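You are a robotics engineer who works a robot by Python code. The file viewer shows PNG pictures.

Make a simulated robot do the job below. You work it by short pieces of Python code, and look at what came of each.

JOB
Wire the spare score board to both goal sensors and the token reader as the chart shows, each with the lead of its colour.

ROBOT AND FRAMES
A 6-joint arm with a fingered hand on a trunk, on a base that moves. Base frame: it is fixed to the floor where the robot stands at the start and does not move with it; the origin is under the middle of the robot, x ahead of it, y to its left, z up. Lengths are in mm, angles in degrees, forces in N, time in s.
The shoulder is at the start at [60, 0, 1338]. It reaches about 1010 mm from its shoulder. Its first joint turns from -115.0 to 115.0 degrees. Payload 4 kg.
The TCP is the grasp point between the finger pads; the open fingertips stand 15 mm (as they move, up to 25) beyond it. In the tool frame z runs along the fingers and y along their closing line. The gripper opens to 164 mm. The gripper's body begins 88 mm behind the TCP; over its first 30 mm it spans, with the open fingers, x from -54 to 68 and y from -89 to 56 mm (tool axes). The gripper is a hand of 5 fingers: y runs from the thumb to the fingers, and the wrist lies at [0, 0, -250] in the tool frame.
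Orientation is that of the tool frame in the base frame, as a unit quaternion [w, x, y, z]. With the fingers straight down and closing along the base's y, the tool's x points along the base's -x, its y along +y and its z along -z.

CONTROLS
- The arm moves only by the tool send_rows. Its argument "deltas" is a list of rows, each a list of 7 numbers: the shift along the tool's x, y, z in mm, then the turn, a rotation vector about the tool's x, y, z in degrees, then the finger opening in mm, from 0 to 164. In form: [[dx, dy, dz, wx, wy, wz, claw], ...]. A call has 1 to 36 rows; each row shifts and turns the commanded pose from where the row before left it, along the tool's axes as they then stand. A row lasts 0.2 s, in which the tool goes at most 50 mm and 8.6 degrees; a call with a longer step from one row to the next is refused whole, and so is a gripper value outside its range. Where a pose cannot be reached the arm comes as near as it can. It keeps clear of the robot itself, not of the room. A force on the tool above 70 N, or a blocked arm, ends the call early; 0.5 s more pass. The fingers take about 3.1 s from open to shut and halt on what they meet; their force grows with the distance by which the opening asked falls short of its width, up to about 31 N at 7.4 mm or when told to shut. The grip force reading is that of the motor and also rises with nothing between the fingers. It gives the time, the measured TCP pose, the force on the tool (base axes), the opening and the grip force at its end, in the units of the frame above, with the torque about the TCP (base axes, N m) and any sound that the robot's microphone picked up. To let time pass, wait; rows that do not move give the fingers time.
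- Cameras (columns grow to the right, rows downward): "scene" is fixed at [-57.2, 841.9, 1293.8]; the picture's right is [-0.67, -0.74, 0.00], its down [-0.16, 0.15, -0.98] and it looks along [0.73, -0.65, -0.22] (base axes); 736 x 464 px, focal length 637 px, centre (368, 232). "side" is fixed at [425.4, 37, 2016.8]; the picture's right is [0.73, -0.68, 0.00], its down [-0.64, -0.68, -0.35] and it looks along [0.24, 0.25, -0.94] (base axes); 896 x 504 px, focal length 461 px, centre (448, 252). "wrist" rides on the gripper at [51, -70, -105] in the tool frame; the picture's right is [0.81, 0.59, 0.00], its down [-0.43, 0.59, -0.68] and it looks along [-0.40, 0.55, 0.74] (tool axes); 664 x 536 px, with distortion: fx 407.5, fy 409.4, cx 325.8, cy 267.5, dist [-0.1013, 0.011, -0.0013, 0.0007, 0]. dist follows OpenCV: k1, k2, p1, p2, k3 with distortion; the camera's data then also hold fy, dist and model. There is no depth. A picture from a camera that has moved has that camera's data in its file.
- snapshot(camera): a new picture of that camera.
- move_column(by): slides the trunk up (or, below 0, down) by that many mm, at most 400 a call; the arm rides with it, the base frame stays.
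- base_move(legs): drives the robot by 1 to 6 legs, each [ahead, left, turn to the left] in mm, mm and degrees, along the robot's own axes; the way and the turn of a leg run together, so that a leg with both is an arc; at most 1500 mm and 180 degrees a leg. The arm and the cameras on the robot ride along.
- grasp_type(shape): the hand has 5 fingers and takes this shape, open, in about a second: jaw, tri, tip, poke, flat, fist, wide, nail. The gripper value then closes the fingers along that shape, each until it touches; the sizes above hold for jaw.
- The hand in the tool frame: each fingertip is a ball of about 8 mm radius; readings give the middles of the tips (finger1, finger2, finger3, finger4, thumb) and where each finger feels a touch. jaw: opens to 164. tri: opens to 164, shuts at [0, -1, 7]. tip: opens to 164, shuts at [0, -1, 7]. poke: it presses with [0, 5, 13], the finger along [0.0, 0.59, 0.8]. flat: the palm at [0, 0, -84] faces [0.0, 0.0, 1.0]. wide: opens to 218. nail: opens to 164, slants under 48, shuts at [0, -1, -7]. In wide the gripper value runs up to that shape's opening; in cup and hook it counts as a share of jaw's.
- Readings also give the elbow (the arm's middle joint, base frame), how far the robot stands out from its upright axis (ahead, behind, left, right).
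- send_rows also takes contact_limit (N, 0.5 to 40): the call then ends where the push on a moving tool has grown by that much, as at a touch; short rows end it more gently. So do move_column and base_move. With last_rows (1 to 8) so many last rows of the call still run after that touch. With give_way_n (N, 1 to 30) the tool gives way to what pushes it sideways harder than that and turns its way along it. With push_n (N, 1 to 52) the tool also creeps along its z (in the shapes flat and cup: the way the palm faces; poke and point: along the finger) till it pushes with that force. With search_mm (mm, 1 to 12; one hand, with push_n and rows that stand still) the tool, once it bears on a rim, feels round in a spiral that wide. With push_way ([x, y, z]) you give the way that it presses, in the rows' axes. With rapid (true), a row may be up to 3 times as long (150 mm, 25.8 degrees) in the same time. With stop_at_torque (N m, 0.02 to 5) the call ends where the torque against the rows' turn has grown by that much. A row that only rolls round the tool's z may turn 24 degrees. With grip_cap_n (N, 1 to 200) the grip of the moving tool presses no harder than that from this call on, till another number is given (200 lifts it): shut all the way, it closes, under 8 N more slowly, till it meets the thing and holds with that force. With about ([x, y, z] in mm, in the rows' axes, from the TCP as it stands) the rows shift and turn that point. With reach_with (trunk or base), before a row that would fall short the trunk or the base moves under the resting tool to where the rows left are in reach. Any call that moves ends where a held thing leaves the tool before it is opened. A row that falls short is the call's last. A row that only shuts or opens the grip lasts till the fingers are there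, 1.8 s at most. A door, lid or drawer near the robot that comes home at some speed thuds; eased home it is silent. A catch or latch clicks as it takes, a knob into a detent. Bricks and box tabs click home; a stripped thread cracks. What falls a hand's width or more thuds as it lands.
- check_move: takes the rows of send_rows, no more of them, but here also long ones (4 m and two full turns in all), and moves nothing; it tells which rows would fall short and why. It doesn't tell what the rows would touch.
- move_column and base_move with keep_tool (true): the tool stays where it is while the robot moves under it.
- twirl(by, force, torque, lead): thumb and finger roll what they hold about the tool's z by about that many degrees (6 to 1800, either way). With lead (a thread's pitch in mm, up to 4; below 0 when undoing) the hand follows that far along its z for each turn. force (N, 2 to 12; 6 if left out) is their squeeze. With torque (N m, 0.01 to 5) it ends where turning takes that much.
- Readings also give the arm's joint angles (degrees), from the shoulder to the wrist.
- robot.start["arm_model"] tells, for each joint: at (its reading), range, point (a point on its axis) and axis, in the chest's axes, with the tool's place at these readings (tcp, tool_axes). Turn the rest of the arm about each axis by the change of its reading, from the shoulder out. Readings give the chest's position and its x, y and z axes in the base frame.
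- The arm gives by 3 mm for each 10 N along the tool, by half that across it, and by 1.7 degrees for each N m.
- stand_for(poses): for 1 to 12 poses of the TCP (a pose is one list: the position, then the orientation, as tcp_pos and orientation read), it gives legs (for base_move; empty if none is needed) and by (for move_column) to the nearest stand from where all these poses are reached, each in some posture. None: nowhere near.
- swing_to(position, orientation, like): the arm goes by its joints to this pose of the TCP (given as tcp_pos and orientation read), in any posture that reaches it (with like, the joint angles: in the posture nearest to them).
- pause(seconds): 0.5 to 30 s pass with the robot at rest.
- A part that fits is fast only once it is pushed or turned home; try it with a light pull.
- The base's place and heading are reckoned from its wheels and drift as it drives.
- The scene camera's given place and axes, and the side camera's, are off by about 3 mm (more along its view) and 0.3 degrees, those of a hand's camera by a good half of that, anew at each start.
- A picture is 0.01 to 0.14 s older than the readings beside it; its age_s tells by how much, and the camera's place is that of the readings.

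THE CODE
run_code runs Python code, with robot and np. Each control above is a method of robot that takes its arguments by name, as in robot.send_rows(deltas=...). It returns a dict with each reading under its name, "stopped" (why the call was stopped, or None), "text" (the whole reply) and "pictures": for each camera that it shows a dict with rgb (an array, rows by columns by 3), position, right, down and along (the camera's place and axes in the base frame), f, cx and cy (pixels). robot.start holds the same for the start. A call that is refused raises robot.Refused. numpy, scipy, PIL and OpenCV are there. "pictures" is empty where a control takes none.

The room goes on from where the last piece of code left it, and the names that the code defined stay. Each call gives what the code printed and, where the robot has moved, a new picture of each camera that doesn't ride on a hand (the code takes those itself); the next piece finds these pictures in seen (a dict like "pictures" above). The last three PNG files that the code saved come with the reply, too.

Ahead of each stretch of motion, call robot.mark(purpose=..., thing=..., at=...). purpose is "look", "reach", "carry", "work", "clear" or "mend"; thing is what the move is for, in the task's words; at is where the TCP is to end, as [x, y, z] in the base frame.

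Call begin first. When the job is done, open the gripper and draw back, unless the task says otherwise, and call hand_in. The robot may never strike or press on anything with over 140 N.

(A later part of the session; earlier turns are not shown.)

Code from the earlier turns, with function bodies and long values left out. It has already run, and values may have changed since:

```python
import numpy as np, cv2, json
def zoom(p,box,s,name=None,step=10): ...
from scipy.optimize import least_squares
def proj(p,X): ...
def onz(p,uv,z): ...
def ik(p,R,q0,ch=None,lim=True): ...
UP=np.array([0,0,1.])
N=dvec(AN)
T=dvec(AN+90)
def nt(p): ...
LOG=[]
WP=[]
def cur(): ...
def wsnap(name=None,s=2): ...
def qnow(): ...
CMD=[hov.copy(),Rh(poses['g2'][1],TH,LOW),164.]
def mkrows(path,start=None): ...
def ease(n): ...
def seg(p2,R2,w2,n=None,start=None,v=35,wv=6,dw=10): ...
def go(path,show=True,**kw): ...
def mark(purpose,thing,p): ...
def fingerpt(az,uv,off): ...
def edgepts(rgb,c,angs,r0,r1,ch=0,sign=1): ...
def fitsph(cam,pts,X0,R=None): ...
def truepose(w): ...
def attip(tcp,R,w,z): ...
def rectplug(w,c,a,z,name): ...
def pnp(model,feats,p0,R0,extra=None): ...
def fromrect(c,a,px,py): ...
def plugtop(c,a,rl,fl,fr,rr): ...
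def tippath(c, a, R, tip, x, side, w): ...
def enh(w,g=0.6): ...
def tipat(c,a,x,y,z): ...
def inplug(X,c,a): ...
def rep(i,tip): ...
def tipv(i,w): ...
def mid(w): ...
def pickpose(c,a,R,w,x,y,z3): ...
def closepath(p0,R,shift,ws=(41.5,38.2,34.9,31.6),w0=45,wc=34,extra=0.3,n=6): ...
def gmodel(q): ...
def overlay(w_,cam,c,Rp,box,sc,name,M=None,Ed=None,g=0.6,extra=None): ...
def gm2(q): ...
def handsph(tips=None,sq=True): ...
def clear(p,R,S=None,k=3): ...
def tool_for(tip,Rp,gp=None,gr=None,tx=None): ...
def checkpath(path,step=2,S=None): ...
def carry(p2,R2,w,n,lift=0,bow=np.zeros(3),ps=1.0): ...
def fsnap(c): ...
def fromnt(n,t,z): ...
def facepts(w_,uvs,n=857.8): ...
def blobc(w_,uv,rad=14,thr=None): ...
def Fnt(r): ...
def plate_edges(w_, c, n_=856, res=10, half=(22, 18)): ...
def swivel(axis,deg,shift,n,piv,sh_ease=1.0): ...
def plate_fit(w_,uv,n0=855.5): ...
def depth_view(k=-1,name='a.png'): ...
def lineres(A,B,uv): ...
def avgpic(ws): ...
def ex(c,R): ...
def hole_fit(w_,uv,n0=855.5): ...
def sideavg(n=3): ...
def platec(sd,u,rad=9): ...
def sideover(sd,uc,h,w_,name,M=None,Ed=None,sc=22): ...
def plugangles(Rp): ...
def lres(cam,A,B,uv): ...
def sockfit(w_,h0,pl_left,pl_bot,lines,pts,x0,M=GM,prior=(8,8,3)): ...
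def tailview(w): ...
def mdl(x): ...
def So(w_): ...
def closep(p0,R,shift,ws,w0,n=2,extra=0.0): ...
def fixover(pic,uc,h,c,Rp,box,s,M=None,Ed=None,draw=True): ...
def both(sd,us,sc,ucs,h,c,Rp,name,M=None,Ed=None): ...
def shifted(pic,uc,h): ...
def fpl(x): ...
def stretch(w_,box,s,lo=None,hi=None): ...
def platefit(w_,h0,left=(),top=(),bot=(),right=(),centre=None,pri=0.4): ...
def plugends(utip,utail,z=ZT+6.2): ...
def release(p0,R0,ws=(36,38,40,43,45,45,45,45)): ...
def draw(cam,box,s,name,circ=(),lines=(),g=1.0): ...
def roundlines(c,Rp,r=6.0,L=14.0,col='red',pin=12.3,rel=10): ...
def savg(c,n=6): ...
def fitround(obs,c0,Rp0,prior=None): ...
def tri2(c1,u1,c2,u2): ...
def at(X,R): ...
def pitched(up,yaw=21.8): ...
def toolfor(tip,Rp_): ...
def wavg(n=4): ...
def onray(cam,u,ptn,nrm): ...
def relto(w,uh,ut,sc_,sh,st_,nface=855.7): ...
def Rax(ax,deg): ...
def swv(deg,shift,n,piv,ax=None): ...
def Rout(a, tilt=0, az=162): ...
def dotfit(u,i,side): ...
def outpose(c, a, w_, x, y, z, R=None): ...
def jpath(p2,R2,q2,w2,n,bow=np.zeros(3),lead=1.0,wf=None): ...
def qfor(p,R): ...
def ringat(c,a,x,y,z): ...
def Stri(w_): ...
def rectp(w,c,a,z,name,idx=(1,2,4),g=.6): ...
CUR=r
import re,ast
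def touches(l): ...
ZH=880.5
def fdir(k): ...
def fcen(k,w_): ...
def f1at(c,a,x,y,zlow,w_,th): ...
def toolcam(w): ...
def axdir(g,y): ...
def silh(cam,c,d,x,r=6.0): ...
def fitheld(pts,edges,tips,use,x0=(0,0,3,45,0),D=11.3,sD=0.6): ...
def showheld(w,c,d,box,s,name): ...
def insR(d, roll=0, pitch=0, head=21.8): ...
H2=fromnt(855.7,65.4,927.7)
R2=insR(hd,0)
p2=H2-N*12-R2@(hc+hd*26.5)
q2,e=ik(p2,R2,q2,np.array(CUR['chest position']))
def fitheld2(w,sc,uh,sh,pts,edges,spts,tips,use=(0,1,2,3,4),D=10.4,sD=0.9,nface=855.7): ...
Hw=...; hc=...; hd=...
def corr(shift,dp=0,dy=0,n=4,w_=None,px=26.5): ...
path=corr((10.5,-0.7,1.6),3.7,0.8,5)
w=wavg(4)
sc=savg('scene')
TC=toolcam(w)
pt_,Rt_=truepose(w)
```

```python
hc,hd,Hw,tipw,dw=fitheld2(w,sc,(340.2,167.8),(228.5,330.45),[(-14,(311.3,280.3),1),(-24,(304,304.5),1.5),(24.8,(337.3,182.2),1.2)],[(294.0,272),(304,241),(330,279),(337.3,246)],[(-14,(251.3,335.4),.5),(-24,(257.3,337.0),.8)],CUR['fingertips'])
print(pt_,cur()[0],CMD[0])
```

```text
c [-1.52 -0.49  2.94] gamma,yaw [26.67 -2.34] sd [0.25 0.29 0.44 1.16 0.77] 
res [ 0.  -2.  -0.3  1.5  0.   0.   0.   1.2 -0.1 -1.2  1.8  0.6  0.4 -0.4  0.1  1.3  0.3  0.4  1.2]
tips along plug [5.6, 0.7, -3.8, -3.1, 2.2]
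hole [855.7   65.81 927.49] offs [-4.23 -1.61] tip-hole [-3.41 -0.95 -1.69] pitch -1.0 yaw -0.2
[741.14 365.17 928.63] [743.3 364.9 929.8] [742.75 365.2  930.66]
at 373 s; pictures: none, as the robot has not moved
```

```python
def plate_edges(w,uh,thr=None,show=None):
    g=w['rgb'].astype(float); lum=g.min(2); sat=g.max(2)-g.min(2)
    u0,v0=int(uh[0]),int(uh[1]); val=np.percentile(lum[v0-14:v0+6,u0-20:u0+20],75)
    up=cv2.resize(lum,None,fx=4,fy=4,interpolation=cv2.INTER_CUBIC)
    bg=np.percentile(lum[v0-50:v0+30,u0-70:u0+70],15)
    m=(up>(val+bg)/2).astype(np.uint8); nl,lab=cv2.connectedComponents(m)
    k=lab[(v0-9)*4,(u0-12)*4]; cs=cv2.findContours((lab==k).astype(np.uint8),cv2.RETR_EXTERNAL,cv2.CHAIN_APPROX_NONE)[0]
    return (max(cs,key=len)[:,0]+0.5)/4-0.5
for ww,uh in ((WP[113],(350.7,146.7)),(WP[114],(340.2,167.8))):
    C=plate_edges(ww,uh); Hh=onray(ww,np.array(uh),N*855.7,N)
    Q=np.array([nt(onray(ww,c_,N*855.7,N))-nt(Hh) for c_ in C[::3]])[:,1:]
    L=Q[(Q[:,0]>9)&(abs(Q[:,1])<6)]; Rr=Q[(Q[:,0]<-9)&(abs(Q[:,1]-4)<4)]; Tp=Q[(Q[:,1]>9)&(abs(Q[:,0]-3)<5)]; B=Q[(Q[:,1]<-9)&(abs(Q[:,0]-5)<3)]
    print('cam',nt(ww['position']),'hole',nt(Hh),'left',np.median(L[:,0]).round(2),'right',np.median(Rr[:,0]).round(2) if len(Rr) else None,'top',np.median(Tp[:,1]).round(2),'bot',np.median(B[:,1]).round(2) if len(B) else None)
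for nf in (853,854,855,856,857):
    print(nf); _=fitheld2(w,sc,(340.2,167.8),(228.5,330.45),[(-14,(311.3,280.3),1),(-24,(304,304.5),1.5),(24.8,(337.3,182.2),1.2)],[(294.0,272),(304,241),(330,279),(337.3,246)],[(-14,(251.3,335.4),.5),(-24,(257.3,337.0),.8)],CUR['fingertips'],nface=nf)
```

```text
cam [ 763.54  105.38 1049.3 ] hole [855.7   64.48 926.96] left 14.3 right -25.39 top 12.45 bot -11.97
cam [ 765.69  103.77 1045.2 ] hole [855.7   65.81 927.49] left 14.24 right -52.02 top 24.52 bot -11.87
853
c [-1.11 -1.02  1.98] gamma,yaw [24.88 -1.75] sd [0.25 0.29 0.45 1.1  0.75] 
res [ 0.2 -1.9 -0.   1.6 -0.4  0.8  0.   1.3 -0.6 -1.5  0.4  2.3 -0.5  0.5 -0.6  1.3  1.4  1.   0.5]
tips along plug [5.9, 1.2, -2.8, -2.3, 2.6]
hole [853.    66.95 931.02] offs [-5.07  0.01] tip-hole [-1.31 -1.96 -5.11] pitch -2.8 yaw -0.6
854
c [-1.26 -0.82  2.34] gamma,yaw [25.53 -1.96] sd [0.25 0.29 0.45 1.12 0.76] 
res [ 0.1 -1.9 -0.1  1.6 -0.2  0.5  0.   1.2 -0.4 -1.4  0.9  1.7 -0.2  0.2 -0.4  1.3  1.   0.7  0.7]
tips along plug [5.8, 1.0, -3.2, -2.6, 2.4]
hole [854.    66.53 929.71] offs [-4.76 -0.59] tip-hole [-2.08 -1.59 -3.85] pitch -2.2 yaw -0.4
855
c [-1.41 -0.62  2.69] gamma,yaw [26.2  -2.19] sd [0.25 0.29 0.44 1.14 0.77] 
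res [ 0.1 -2.  -0.2  1.6 -0.1  0.2  0.   1.2 -0.2 -1.3  1.5  1.   0.2 -0.1 -0.1  1.3  0.6  0.5  1. ]
tips along plug [5.6, 0.8, -3.5, -2.9, 2.3]
hole [855.    66.11 928.4 ] offs [-4.45 -1.19] tip-hole [-2.86 -1.21 -2.59] pitch -1.5 yaw -0.3
856
c [-1.56 -0.43  3.04] gamma,yaw [26.88 -2.41] sd [0.25 0.29 0.44 1.16 0.77] 
res [-0.  -2.  -0.3  1.5  0.1 -0.1  0.   1.2 -0.  -1.2  2.   0.4  0.6 -0.5  0.2  1.3  0.2  0.3  1.3]
tips along plug [5.6, 0.6, -3.9, -3.2, 2.2]
hole [856.    65.69 927.09] offs [-4.14 -1.79] tip-hole [-3.65 -0.83 -1.3 ] pitch -0.8 yaw -0.1
857
c [-1.71 -0.23  3.38] gamma,yaw [27.59 -2.65] sd [0.25 0.29 0.44 1.18 0.78] 
res [-0.1 -2.  -0.4  1.5  0.2 -0.4  0.   1.1  0.2 -1.1  2.6 -0.3  0.9 -0.8  0.5  1.3 -0.2  0.2  1.5]
tips along plug [5.5, 0.4, -4.2, -3.5, 2.1]
hole [857.    65.27 925.78] offs [-3.82 -2.39] tip-hole [-4.44 -0.45 -0.01] pitch -0.0 yaw 0.0
at 373 s; pictures: none, as the robot has not moved
```

```python
hc=np.array([-1.52,-0.49,2.94]); hd=axdir(26.8,-2.4)
path=corr((1.0,0.7,1.4),0.8,0.1,2)
pe,Re,_=path[-1]
path+=[(pe+N*k,Re,4) for k in np.arange(1,12,1.0)]
mark('work','yellow lead plug into socket 2',path[-1][0])
n0=nt(CMD[0])[0]
r=go(path,contact_limit=4); Fnt(r); print('advance',nt(CMD[0])[0]-n0)
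w=wsnap(); w=wavg(4); zoom(enh(w,.6),(280,130,400,320),6,'w.png')
sc=savg('scene'); zoom(enh(sc,.8),(210,300,290,355),13,'sc.png',5)
```

```text
t 375.6 tcp [744.3, 368.2, 931.2] nt [827.81  65.46 931.2 ] F [-1.3, -0.1, 1.1] M [0.02, -0.01, 0.03] w 21.5 gf 18.0 stop stopped in row 8: the force on the tool changed by as much as was asked; the commanded pose now lies on the row's line, as far along as the tool got
  q [-35.6, 69.0, 0.0, 97.0, 15.3, -49.7, 111.6] chest [92.6, 2.8, 1336.7]
  err [-9.32 -2.05 -0.46] [-0.11  0.05  0.15] tips [[10.1, -4.9, 3.3], [6.5, 7.8, 1.6], [-5.8, 10.0, 2.8], [-12.0, -4.4, 3.5], [-0.4, -12.1, 2.6]]
  >> touch: [[7.2, -1.1, 7.1], [2.3, 4.9, 2.6], [-3.3, 5.6, 2.1], [-7.9, -2.6, 2.4], [-0.2, -7.0, 3.9]]
  >> joints allow a turn about the tool's z of: [60.0, -280.0]
  >> stopped in row 8: the force on the tool changed by as much as was asked; the commanded pose now lies on the row's line, as far along as the tool got
F nt [-1.24  0.39  1.1 ] M nt [ 0.01 -0.02  0.03]
advance 2.549646414797735
wrist pic 115
at 376 s; pictures: scene, side, w.png, sc.png
```

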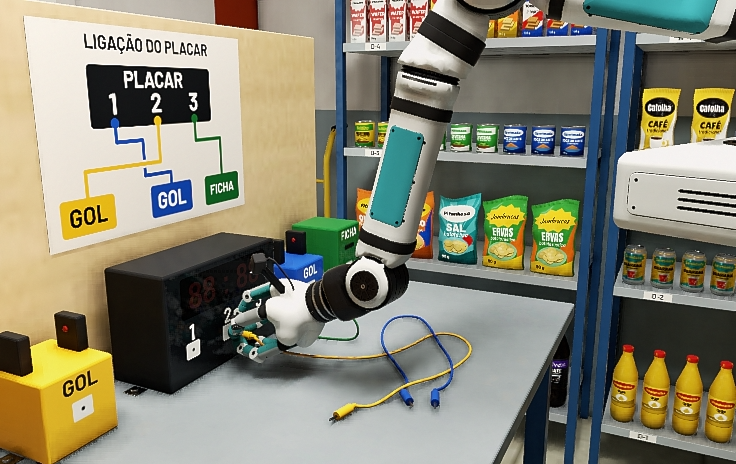

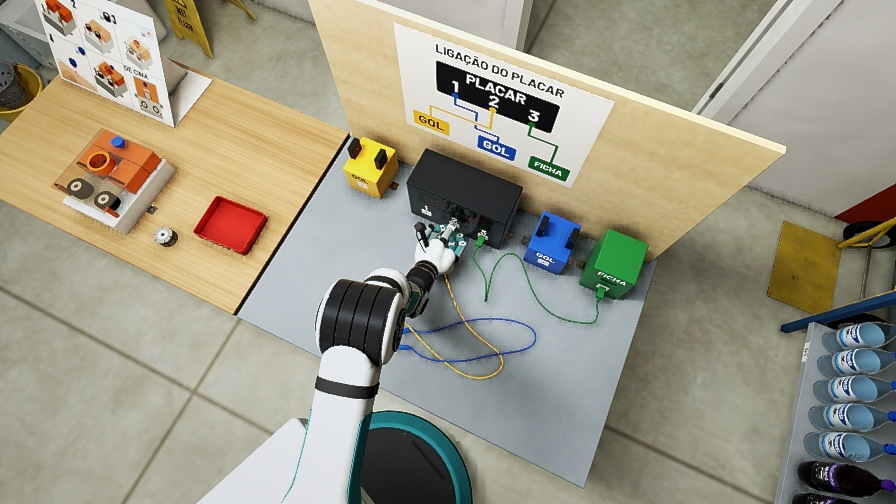

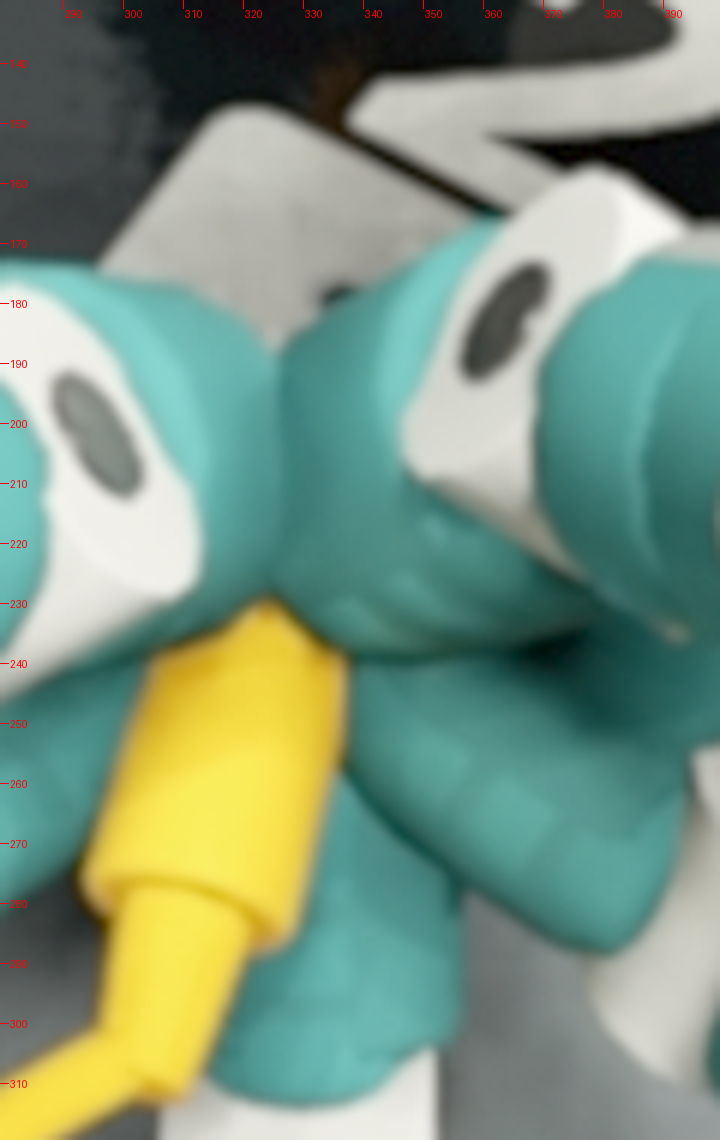

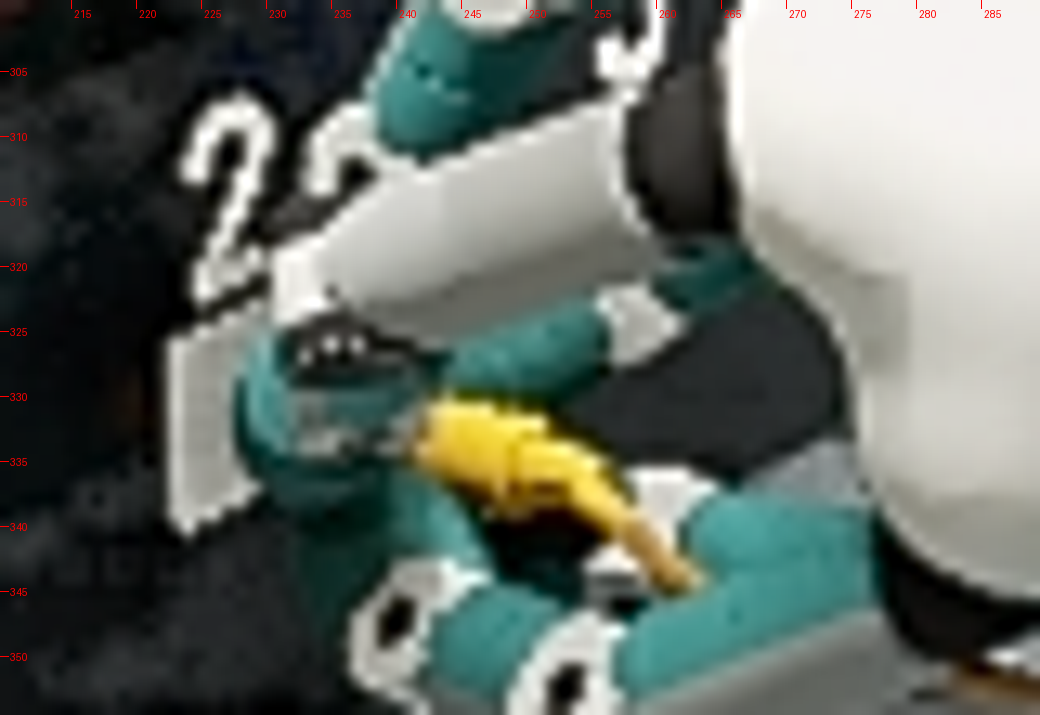

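```python
p0=CMD[0].copy(); Re=CMD[1].copy(); n0=nt(p0)[0]
pe=p0+UP*1.3+T*0.3
path=[(pe,Re,4)]+[(pe+N*k,Re,4) for k in np.arange(1,12,1.0)]
mark('work','yellow lead plug into socket 2',path[-1][0])
r=go(path,contact_limit=6); Fnt(r); print('advance',nt(CMD[0])[0]-n0)
w=wsnap(); w=wavg(4); zoom(enh(w,.6),(280,130,400,320),6,'w.png')
sc=savg('scene'); zoom(enh(sc,.8),(210,300,290,355),13,'sc.png',5)
```

```text
t 378.6 tcp [752.2, 371.1, 931.8] nt [836.22  65.22 931.8 ] F [-2.6, -1.0, 0.6] M [0.02, 0.0, 0.02] w 21.4 gf 18.5 stop stopped in row 12: the force on the tool changed by as much as was asked; the commanded pose now lies on the row's line, as far along as the tool got
  q [-35.5, 69.1, 0.0, 95.8, 15.4, -48.7, 111.3] chest [92.7, 2.7, 1336.7]
  err [-2.2  -1.46 -0.7 ] [-0.09  0.05 -0.3 ] tips [[9.8, -2.7, 2.2], [6.5, 7.8, 1.6], [-5.5, 11.7, 3.3], [-12.0, -4.4, 3.5], [-0.4, -12.1, 2.6]]
  >> touch: [[6.6, -1.2, 6.7], [2.1, 5.2, 3.9], [-3.9, 6.6, 1.6], [-8.1, -2.9, 2.1], [-1.2, -7.4, 3.7]]
  >> joints allow a turn about the tool's z of: [60.0, -280.0]
  >> stopped in row 12: the force on the tool changed by as much as was asked; the commanded pose now lies on the row's line, as far along as the tool got
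F nt [-2.79  0.04  0.6 ] M nt [ 0.02 -0.01  0.02]
advance 8.41200475545486
wrist pic 116
at 379 s; pictures: scene, side, w.png, sc.png
```

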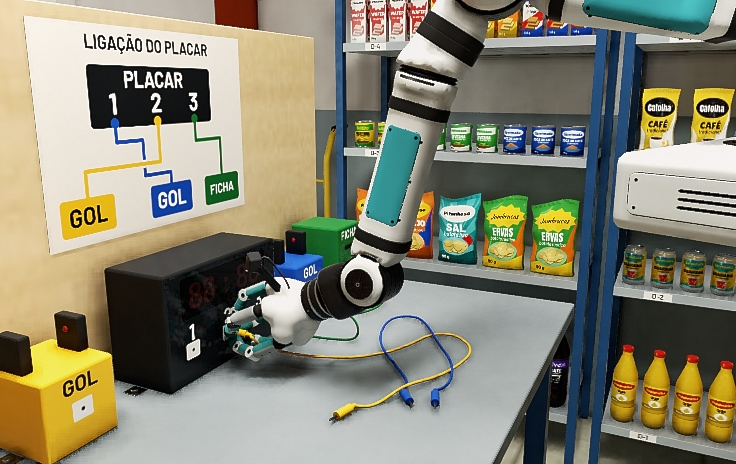

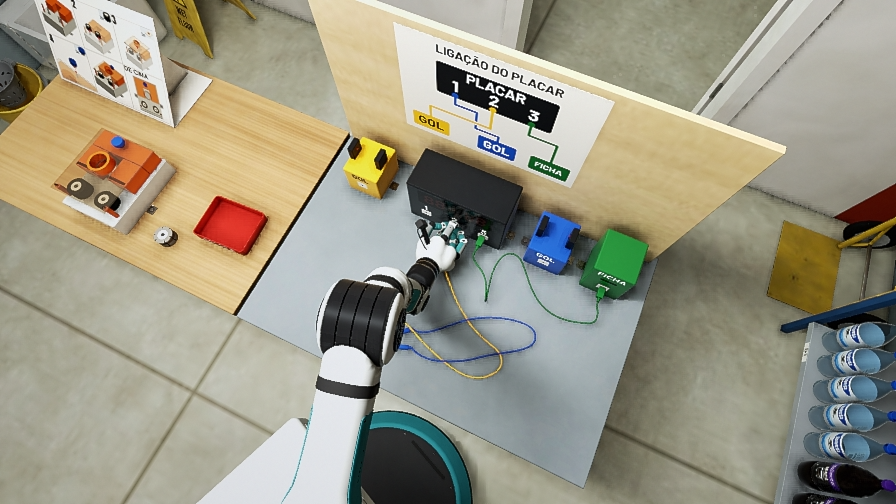

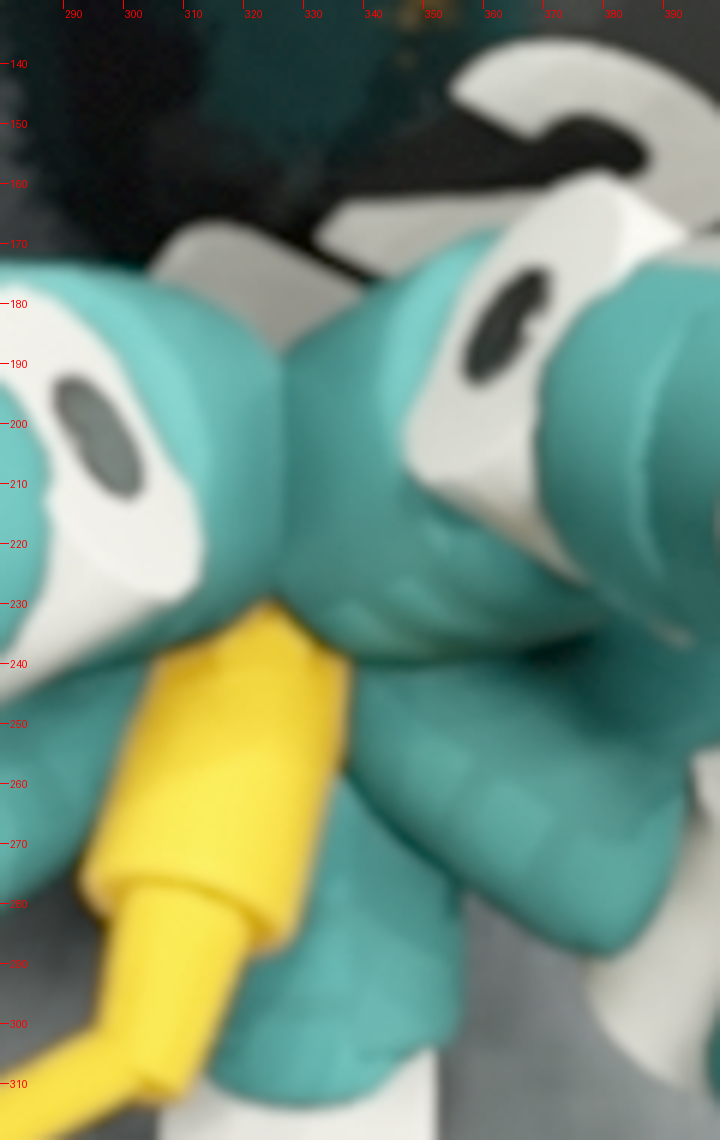

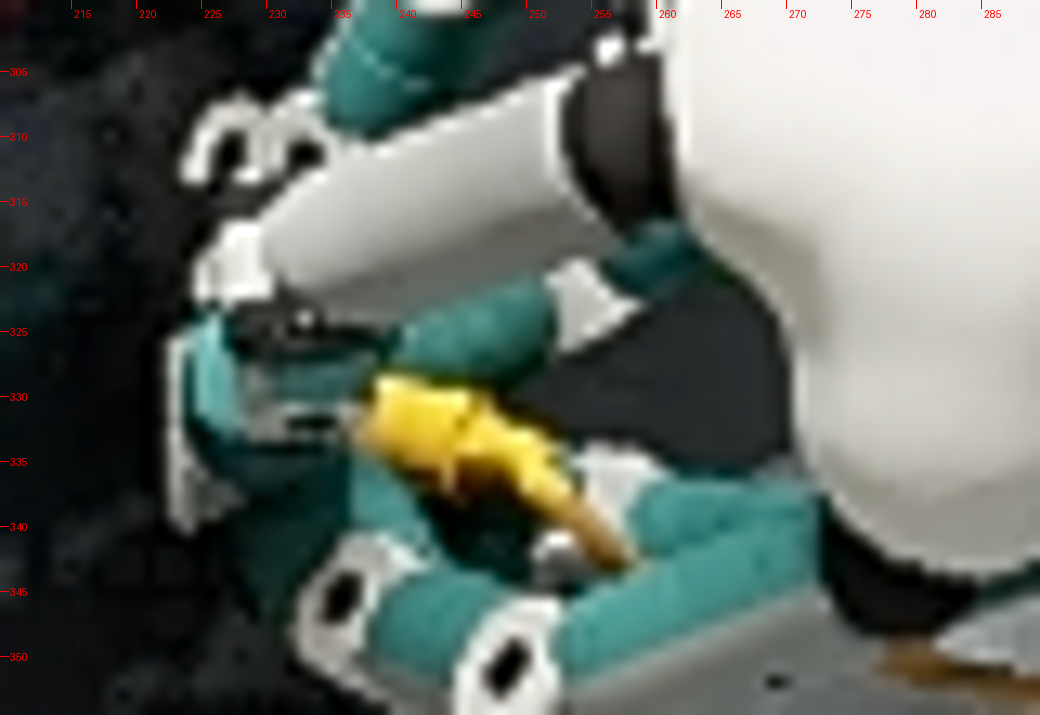

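```python
p0=CMD[0].copy(); Re=CMD[1].copy(); n0=nt(p0)[0]
path=[(p0+UP*0.3+N*k,Re,4) for k in np.arange(1,8.1,1.0)]
mark('work','yellow lead plug into socket 2',path[-1][0])
r=go(path,contact_limit=16); Fnt(r); print('advance',nt(CMD[0])[0]-n0)
w=wsnap(); w=wavg(4); zoom(enh(w,.6),(280,130,400,320),6,'w.png')
sc=savg('scene'); zoom(enh(sc,.8),(210,300,290,355),13,'sc.png',5)
```

```text
t 380.6 tcp [755.5, 371.7, 932.2] nt [839.51  64.55 932.2 ] F [-9.2, -4.3, 3.3] M [0.06, -0.05, 0.0] w 21.4 gf 18.7 stop None
  q [-35.3, 69.5, 0.0, 94.8, 15.4, -47.8, 111.0] chest [90.9, 2.7, 1336.8]
  err [-4.13 -2.37  0.1 ] [0.02 0.13 0.18] tips [[9.8, -2.7, 2.2], [6.5, 7.8, 1.6], [-5.5, 11.7, 3.3], [-12.0, -4.4, 3.5], [0.3, -11.2, 3.8]]
  >> touch: [[5.6, -1.4, 5.8], [2.5, 5.9, 3.3], [-4.3, 7.4, 1.5], [-7.9, -2.7, 2.2], [0.0, -7.6, 4.0]]
  >> joints allow a turn about the tool's z of: [60.0, -280.0]
F nt [-10.14  -0.58   3.3 ] M nt [ 0.04 -0.07  0.  ]
advance 8.000000000000114
wrist pic 117
at 381 s; pictures: scene, side, w.png, sc.png
```

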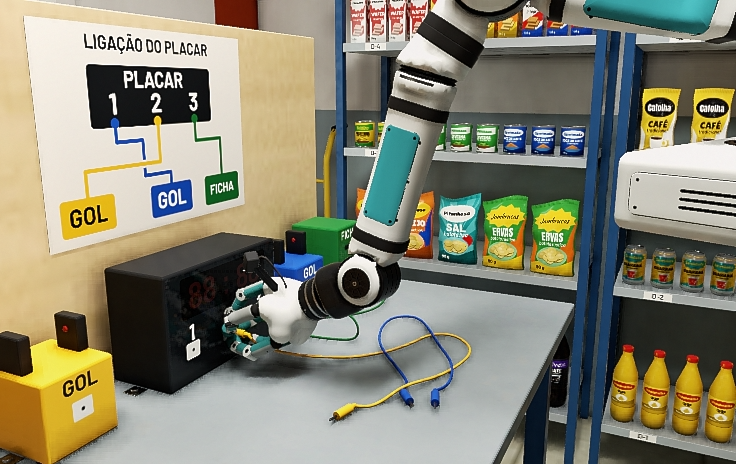

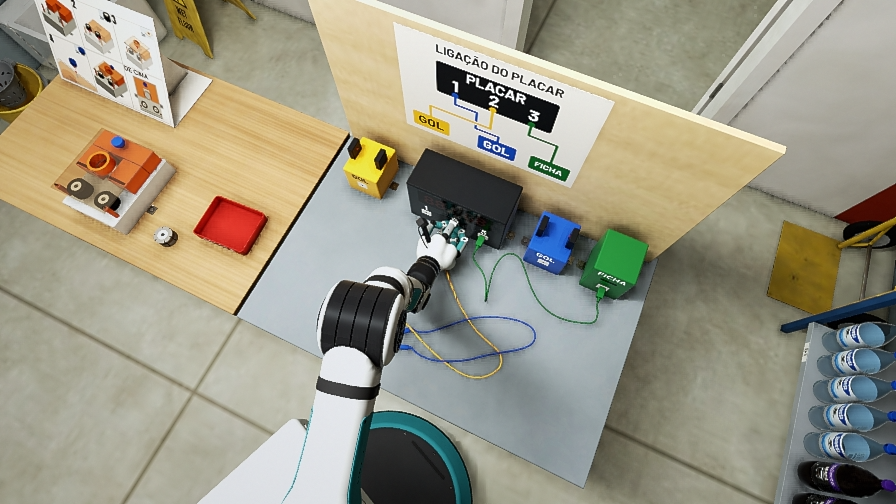

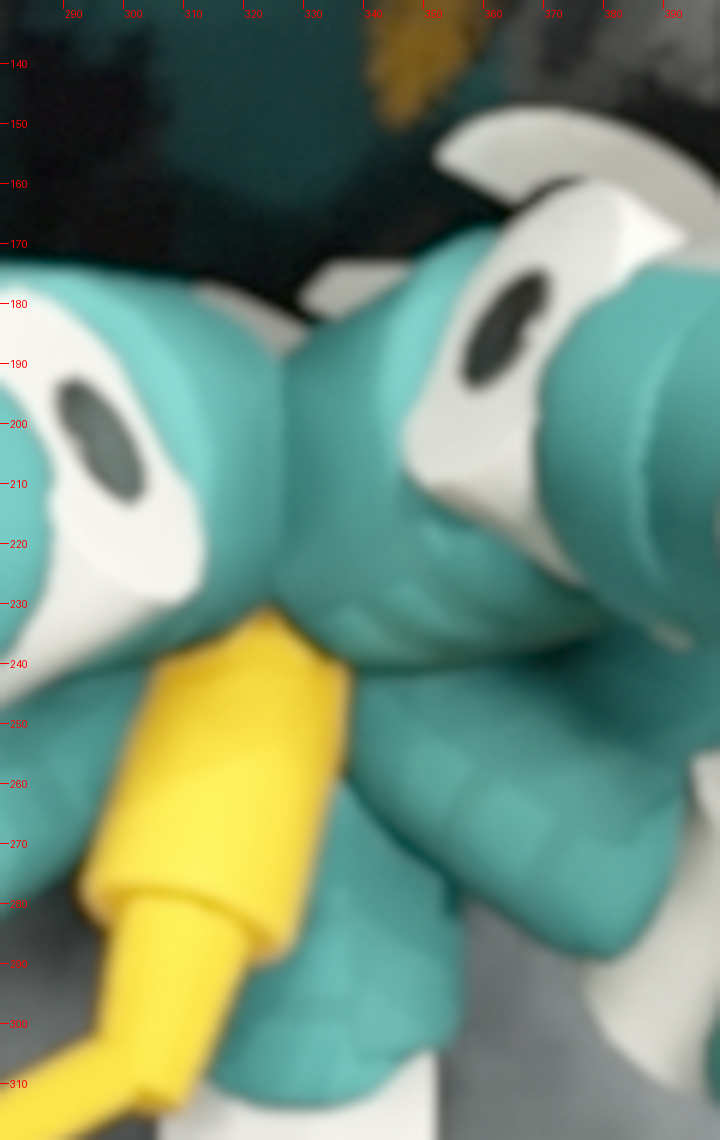

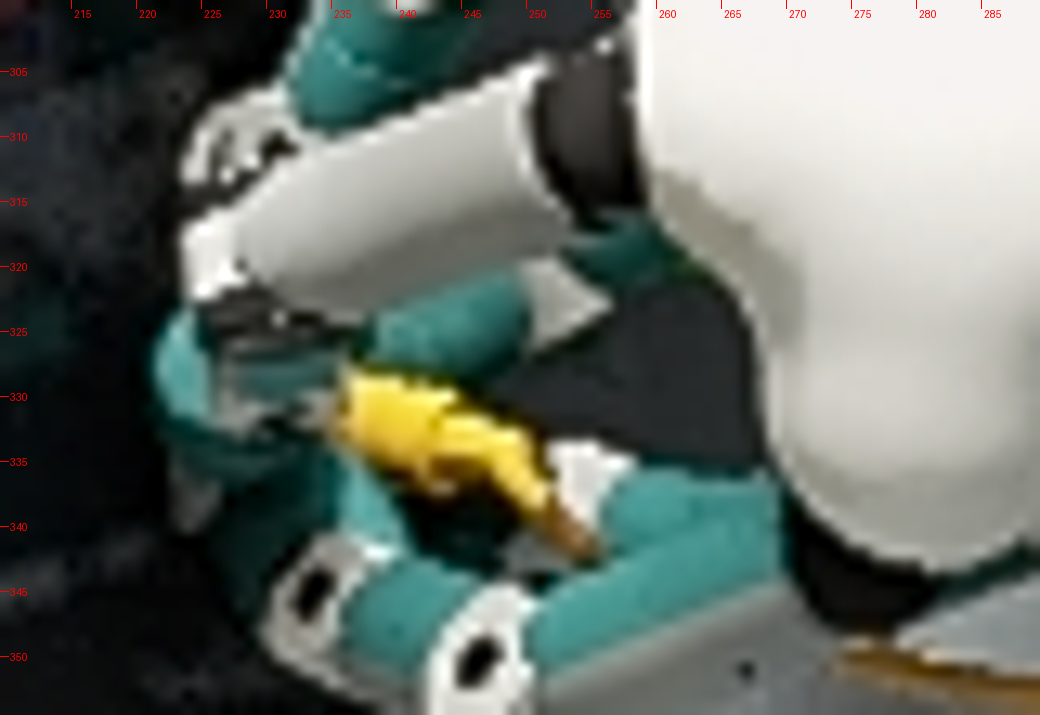

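```python
for i,l in enumerate(LOG):
    for ln in l['text'].split('\n'):
        if re.search('snap|click|sound|heard|thud',ln): print(i,ln,nt(np.array(l['ft_force'])))
for i in (29,30,31,32,33,55,56,57,58): print(i,nt(LOG[i]['tcp_pos']),nt(np.array(LOG[i]['ft_force'])))
offs=np.array([228.5,330.45])-proj(sc,H2)
for d_ in (26,28,30,32): print(d_,proj(sc,H2-N*d_)+offs,proj(sc,H2-N*(d_+10))+offs)
print(CUR['text'])
```

```text
32 heard: snap [-19.59   7.84   0.8 ]
56 heard: snap [-15.43  -0.07   6.  ]
29 [832.58   0.11 933.8 ] [0.46 0.35 0.2 ]
30 [830.65   1.21 932.1 ] [-5.33  0.41  1.1 ]
31 [834.77   2.36 933.3 ] [-10.29   3.36   0.6 ]
32 [839.18   6.09 930.6 ] [-19.59   7.84   0.8 ]
33 [830.82   3.51 932.7 ] [6.65 4.23 2.1 ]
55 [ 824.22 -332.36  940.3 ] [-1.43 -1.15  0.8 ]
56 [ 834.21 -334.31  942.5 ] [-15.43  -0.07   6.  ]
57 [ 834.75 -333.23  940.8 ] [1.19 0.82 2.4 ]
58 [ 831.64 -333.71  940.6 ] [7.5  0.45 1.  ]
26 [242.23 333.26] [247.6  334.37]
28 [243.3  333.48] [248.68 334.59]
30 [244.37 333.7 ] [249.76 334.81]
32 [245.45 333.92] [250.84 335.03]
clock: 380.6
tcp_pos: [755.5, 371.7, 932.2]
orientation: [-0.214, 0.853, -0.022, 0.477]
ft_force: [-9.2, -4.3, 3.3]
torque: [0.06, -0.05, 0.0]
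width: 21.4
finger_force: 18.7
shape: jaw
fingertips: [[9.8, -2.7, 2.2], [6.5, 7.8, 1.6], [-5.5, 11.7, 3.3], [-12.0, -4.4, 3.5], [0.3, -11.2, 3.8]]
touch: [[5.6, -1.4, 5.8], [2.5, 5.9, 3.3], [-4.3, 7.4, 1.5], [-7.9, -2.7, 2.2], [0.0, -7.6, 4.0]]
joint angles: [-35.3, 69.5, 0.0, 94.8, 15.4, -47.8, 111.0]
elbow: [429.8, 200.8, 1423.0]
joints allow a turn about the tool's z of: [60.0, -280.0]
trunk travel left (down, up): [-866.0, 124.0]
robot x, y, heading: [90.4, 4.5, -0.0]
stands out: [687.0, 318.0, 418.0, 308.0]
chest position: [90.9, 2.7, 1336.8]
chest axes: [[1.0, 0.0018, -0.0006], [-0.0018, 1.0, -0.0018], [0.0006, 0.0018, 1.0]]
at 381 s; pictures: none, as the robot has not moved
```

```python
p0=CMD[0].copy(); Re=CMD[1].copy()
path=[(p0+UP*0.5+N*k,Re,4) for k in np.arange(1,5.1,1.0)]
mark('work','yellow lead plug into socket 2',path[-1][0])
r=go(path,contact_limit=10); Fnt(r)
w=wsnap(); w=wavg(4); zoom(enh(w,.6),(280,130,400,320),6,'w.png')
sc=savg('scene'); zoom(enh(sc,.8),(210,300,290,355),13,'sc.png',5)
```

```text
t 381.9 tcp [755.9, 372.2, 932.5] nt [840.07  64.87 932.5 ] F [-15.4, -5.9, 1.5] M [0.04, -0.09, 0.04] w 21.9 gf 17.5 stop None
  q [-35.3, 69.5, 0.0, 94.4, 15.3, -47.3, 110.9] chest [88.2, 2.9, 1338.4]
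  err [-8.37 -3.73 -0.1 ] [-0.23  0.11  0.17] tips [[9.8, -2.7, 2.2], [5.7, 9.3, 2.0], [-5.5, 11.7, 3.3], [-11.8, -3.8, 3.0], [0.2, -10.5, 1.6]]
  >> touch: [[8.7, -2.1, 6.7], [1.8, 6.0, 3.3], [-3.8, 7.1, 2.7], [-8.2, -2.2, 2.1], [1.0, -7.4, 5.3]]
  >> joints allow a turn about the tool's z of: [60.0, -280.0]
  >> heard: snap
F nt [-16.49   0.24   1.5 ] M nt [ 0.   -0.1   0.04]
wrist pic 118
at 382 s; pictures: scene, side, w.png, sc.png
```

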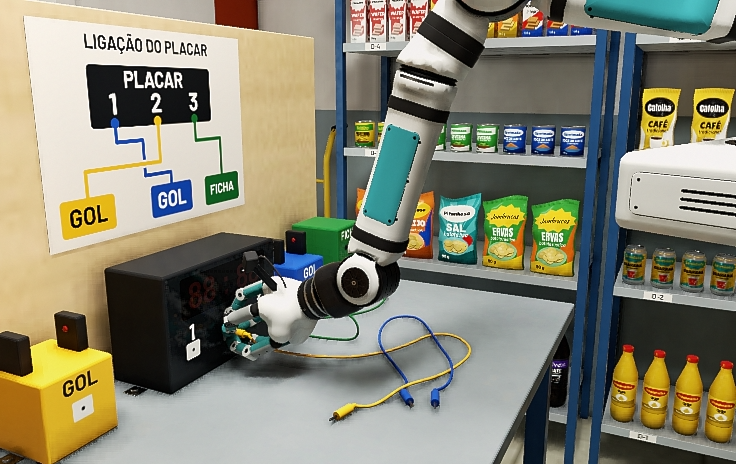

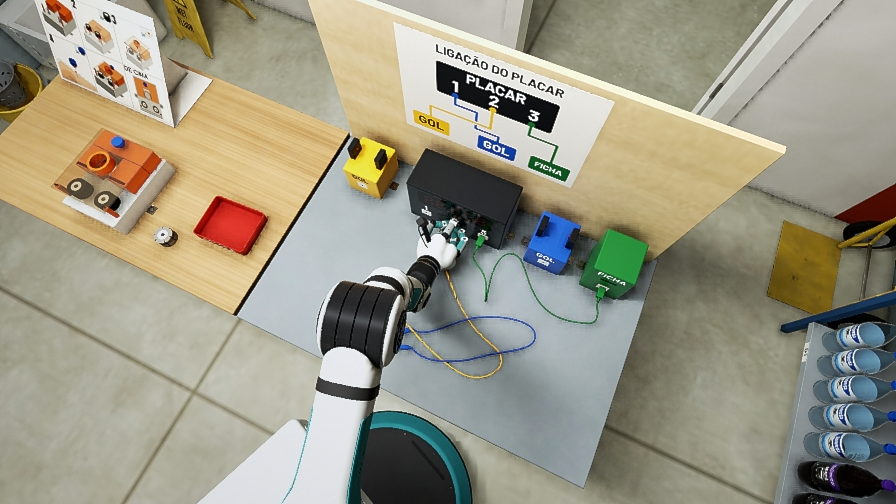

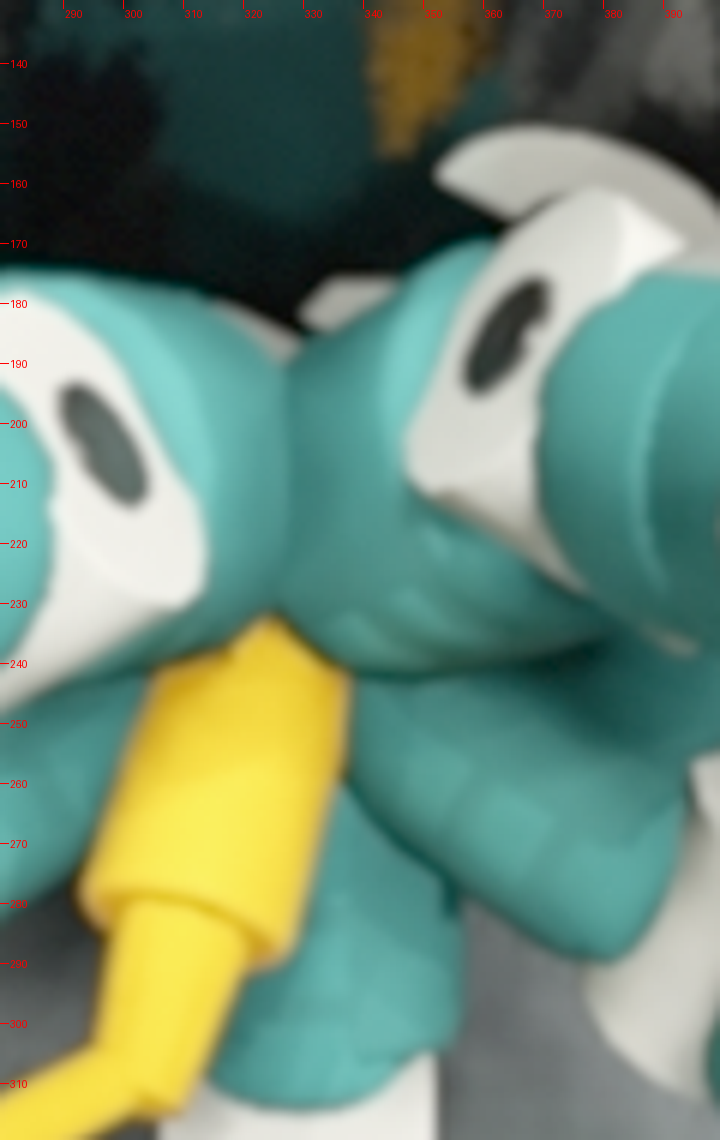

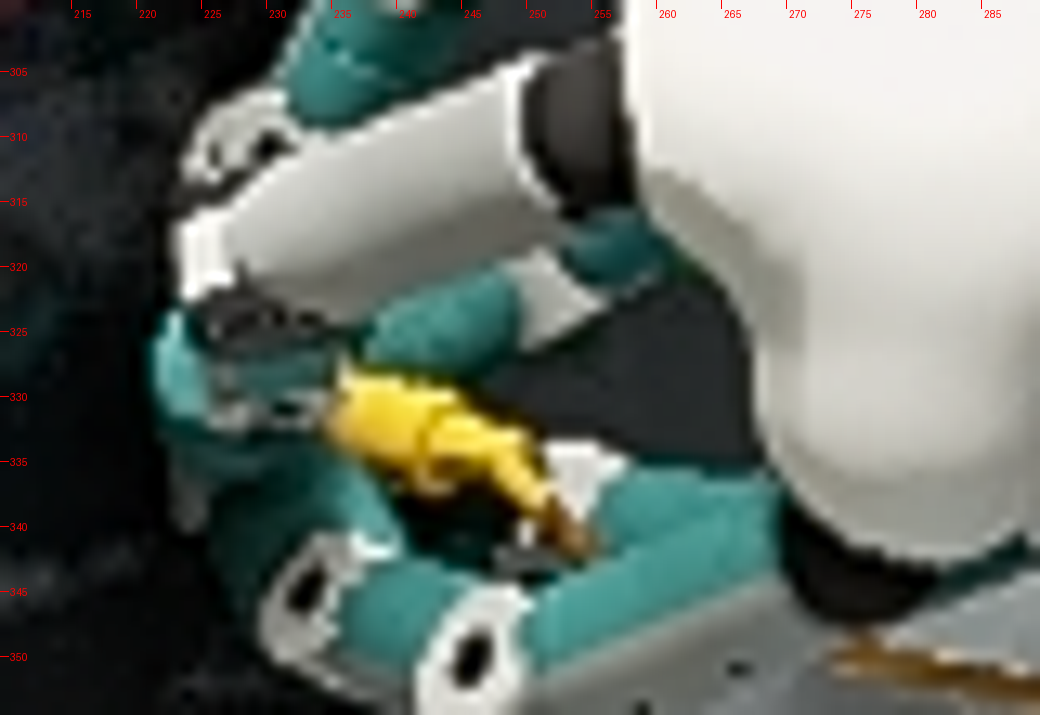

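```python
p0=CMD[0].copy(); Re=CMD[1].copy()
path=[(p0-N*k,Re,4) for k in (3,6.5,9.3,10.8,11.8,11.8,11.8)]
mark('work','yellow lead plug in socket 2',path[-1][0])
r=go(path); Fnt(r)
w=wsnap(); w=wavg(4); zoom(enh(w,.6),(280,130,400,320),6,'w.png')
sc=savg('scene'); sd=savg('side'); zoom(enh(sc,.8),(300,330,480,440),6,'sc.png',10)
```

```text
t 383.4 tcp [755.2, 371.7, 932.7] nt [839.23  64.66 932.7 ] F [2.8, 0.8, -1.7] M [0.01, 0.02, 0.04] w 20.8 gf 17.9 stop None
  q [-35.4, 69.2, 0.0, 95.4, 15.4, -48.3, 111.2] chest [91.8, 2.6, 1337.8]
  err [1.89 0.15 0.1 ] [0.1  0.09 0.08] tips [[10.0, -3.5, 3.5], [6.6, 9.1, 3.4], [-5.5, 11.7, 3.3], [-11.8, -3.8, 3.0], [-0.3, -10.9, 2.9]]
  >> mean force: [3.36, 0.86, -2.46]
  >> touch: [[7.2, -0.4, 7.7], [1.4, 6.1, 3.3], [-2.8, 7.1, 1.3], [-7.8, -1.8, 2.2], [-0.3, -6.3, 4.4]]
  >> joints allow a turn about the tool's z of: [60.0, -280.0]
F nt [ 3.44 -0.45 -2.46] M nt [0.02 0.01 0.04]
wrist pic 119
at 383 s; pictures: scene, side, w.png, sc.png
```

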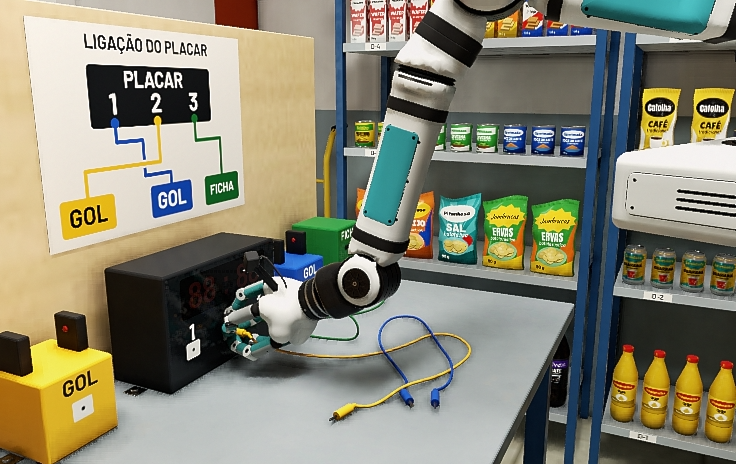

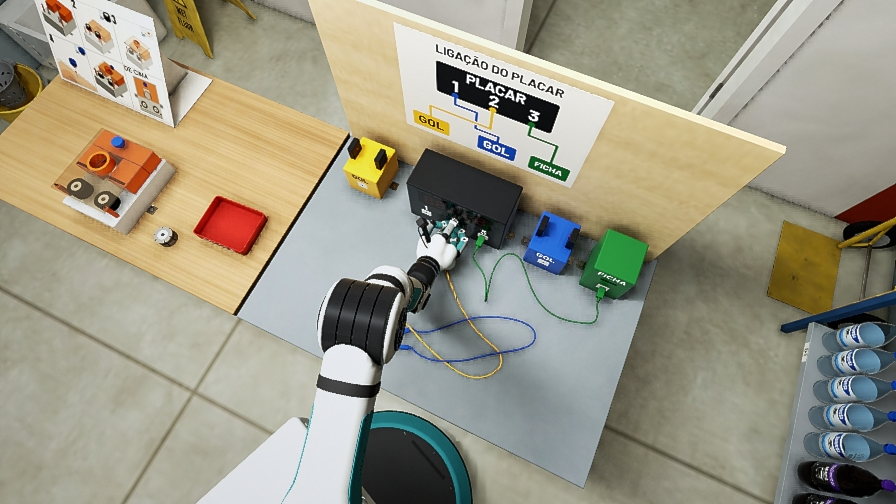

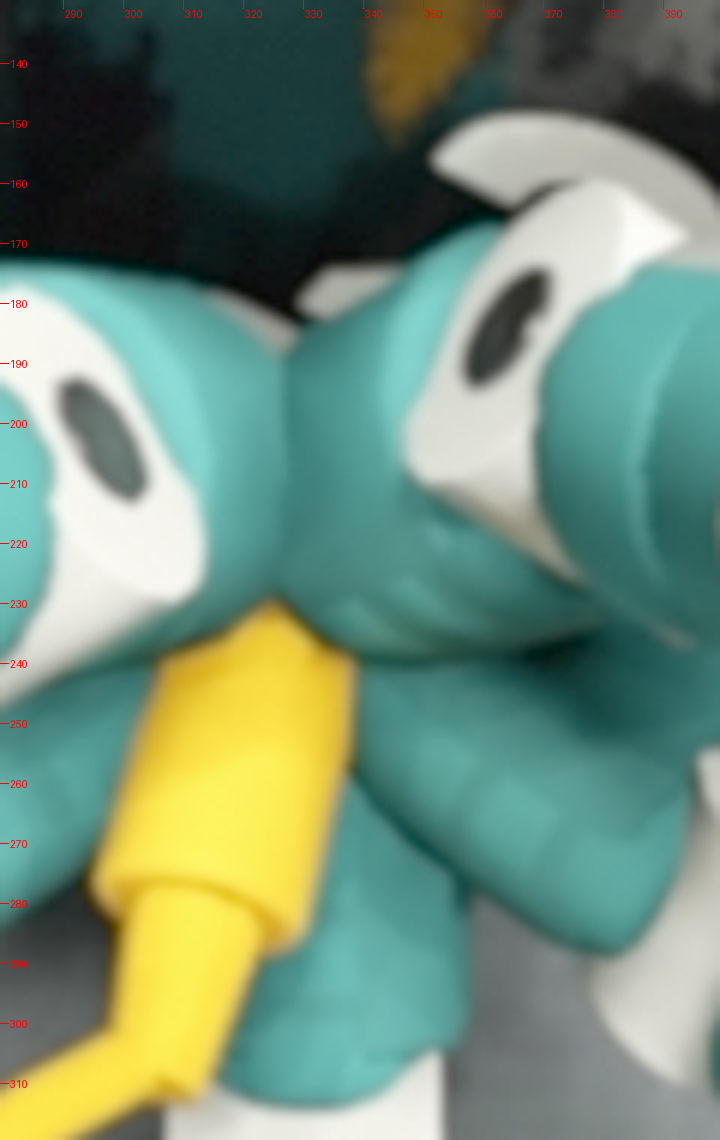

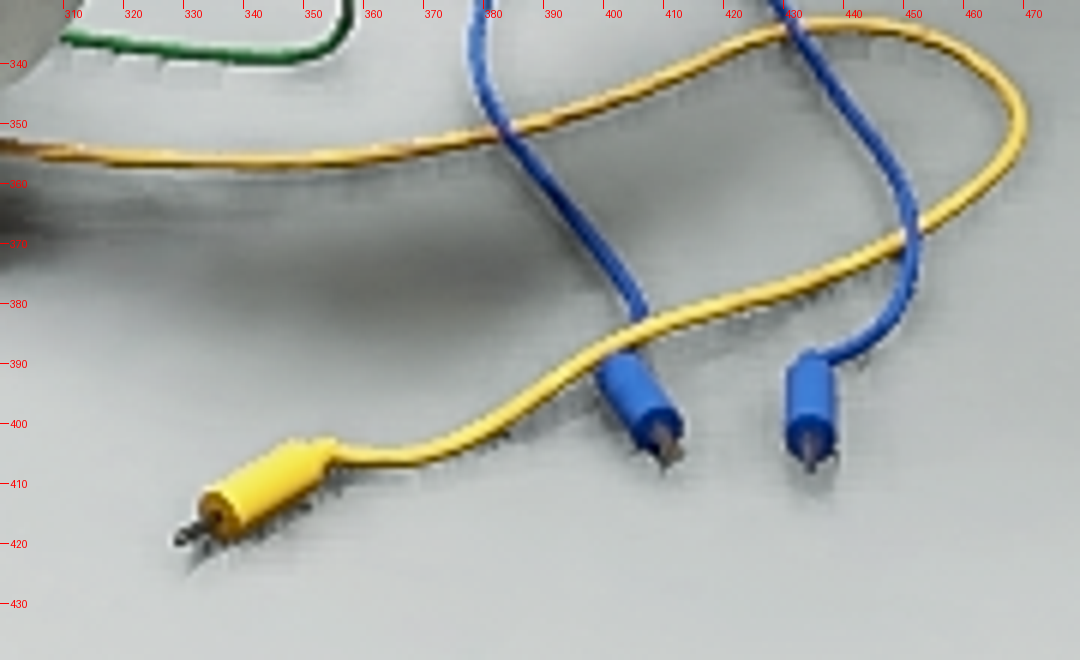

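```python
def onzs(uv,z,off=(-4.5,-1.0)): return onz(sc,np.array(uv)-np.array(off),z)
# calibrate scene offset on the table with the y1 plug as it lay before
print('y2 tip',onzs((329.3,419.2),ZH+6),'tail',onzs((354,404.5),ZH+6))
print('y2 tip raw',onz(sc,(329.3,419.2),ZH+6),'tail',onz(sc,(354,404.5),ZH+6))
for nm,uv in dict(ybight=(470,349),bbight=(405,316),x1=(383,351),x2=(431,334),x3=(451,368),b1tail=(405,385),b1tip=(411.5,405),b2tail=(435,388.5),b2tip=(434.5,406.5)).items(): print(nm,nt(onzs(uv,ZH+4)).round(0))
w105=WP[106]; print('y2 tip in pic 106',onz(w105,(31,301),ZH+6))
w109=WP[109]; zoom(enh(w109,.7),(0,250,120,380),7,'w.png')
print([proj(w109,X) for X in(np.array([517.4,383,ZH+6]),)])
```

```text
y2 tip [515.13 385.41 886.5 ] tail [523.1 337.2 886.5]
y2 tip raw [520.86 388.08 886.5 ] tail [529.13 339.83 886.5 ]
ybight [ 529. -130.  884.]
bbight [ 681. -224.  884.]
x1 [651. -61. 884.]
x2 [ 608. -163.  884.]
x3 [534. -49. 884.]
b1tail [574.  33. 884.]
b1tip [544.  83. 884.]
b2tail [532.  24. 884.]
b2tip [515.  73. 884.]
y2 tip in pic 106 [519.27 385.9  886.5 ]
[array([ 14.31, 321.47])]
at 383 s; pictures: w.png
```

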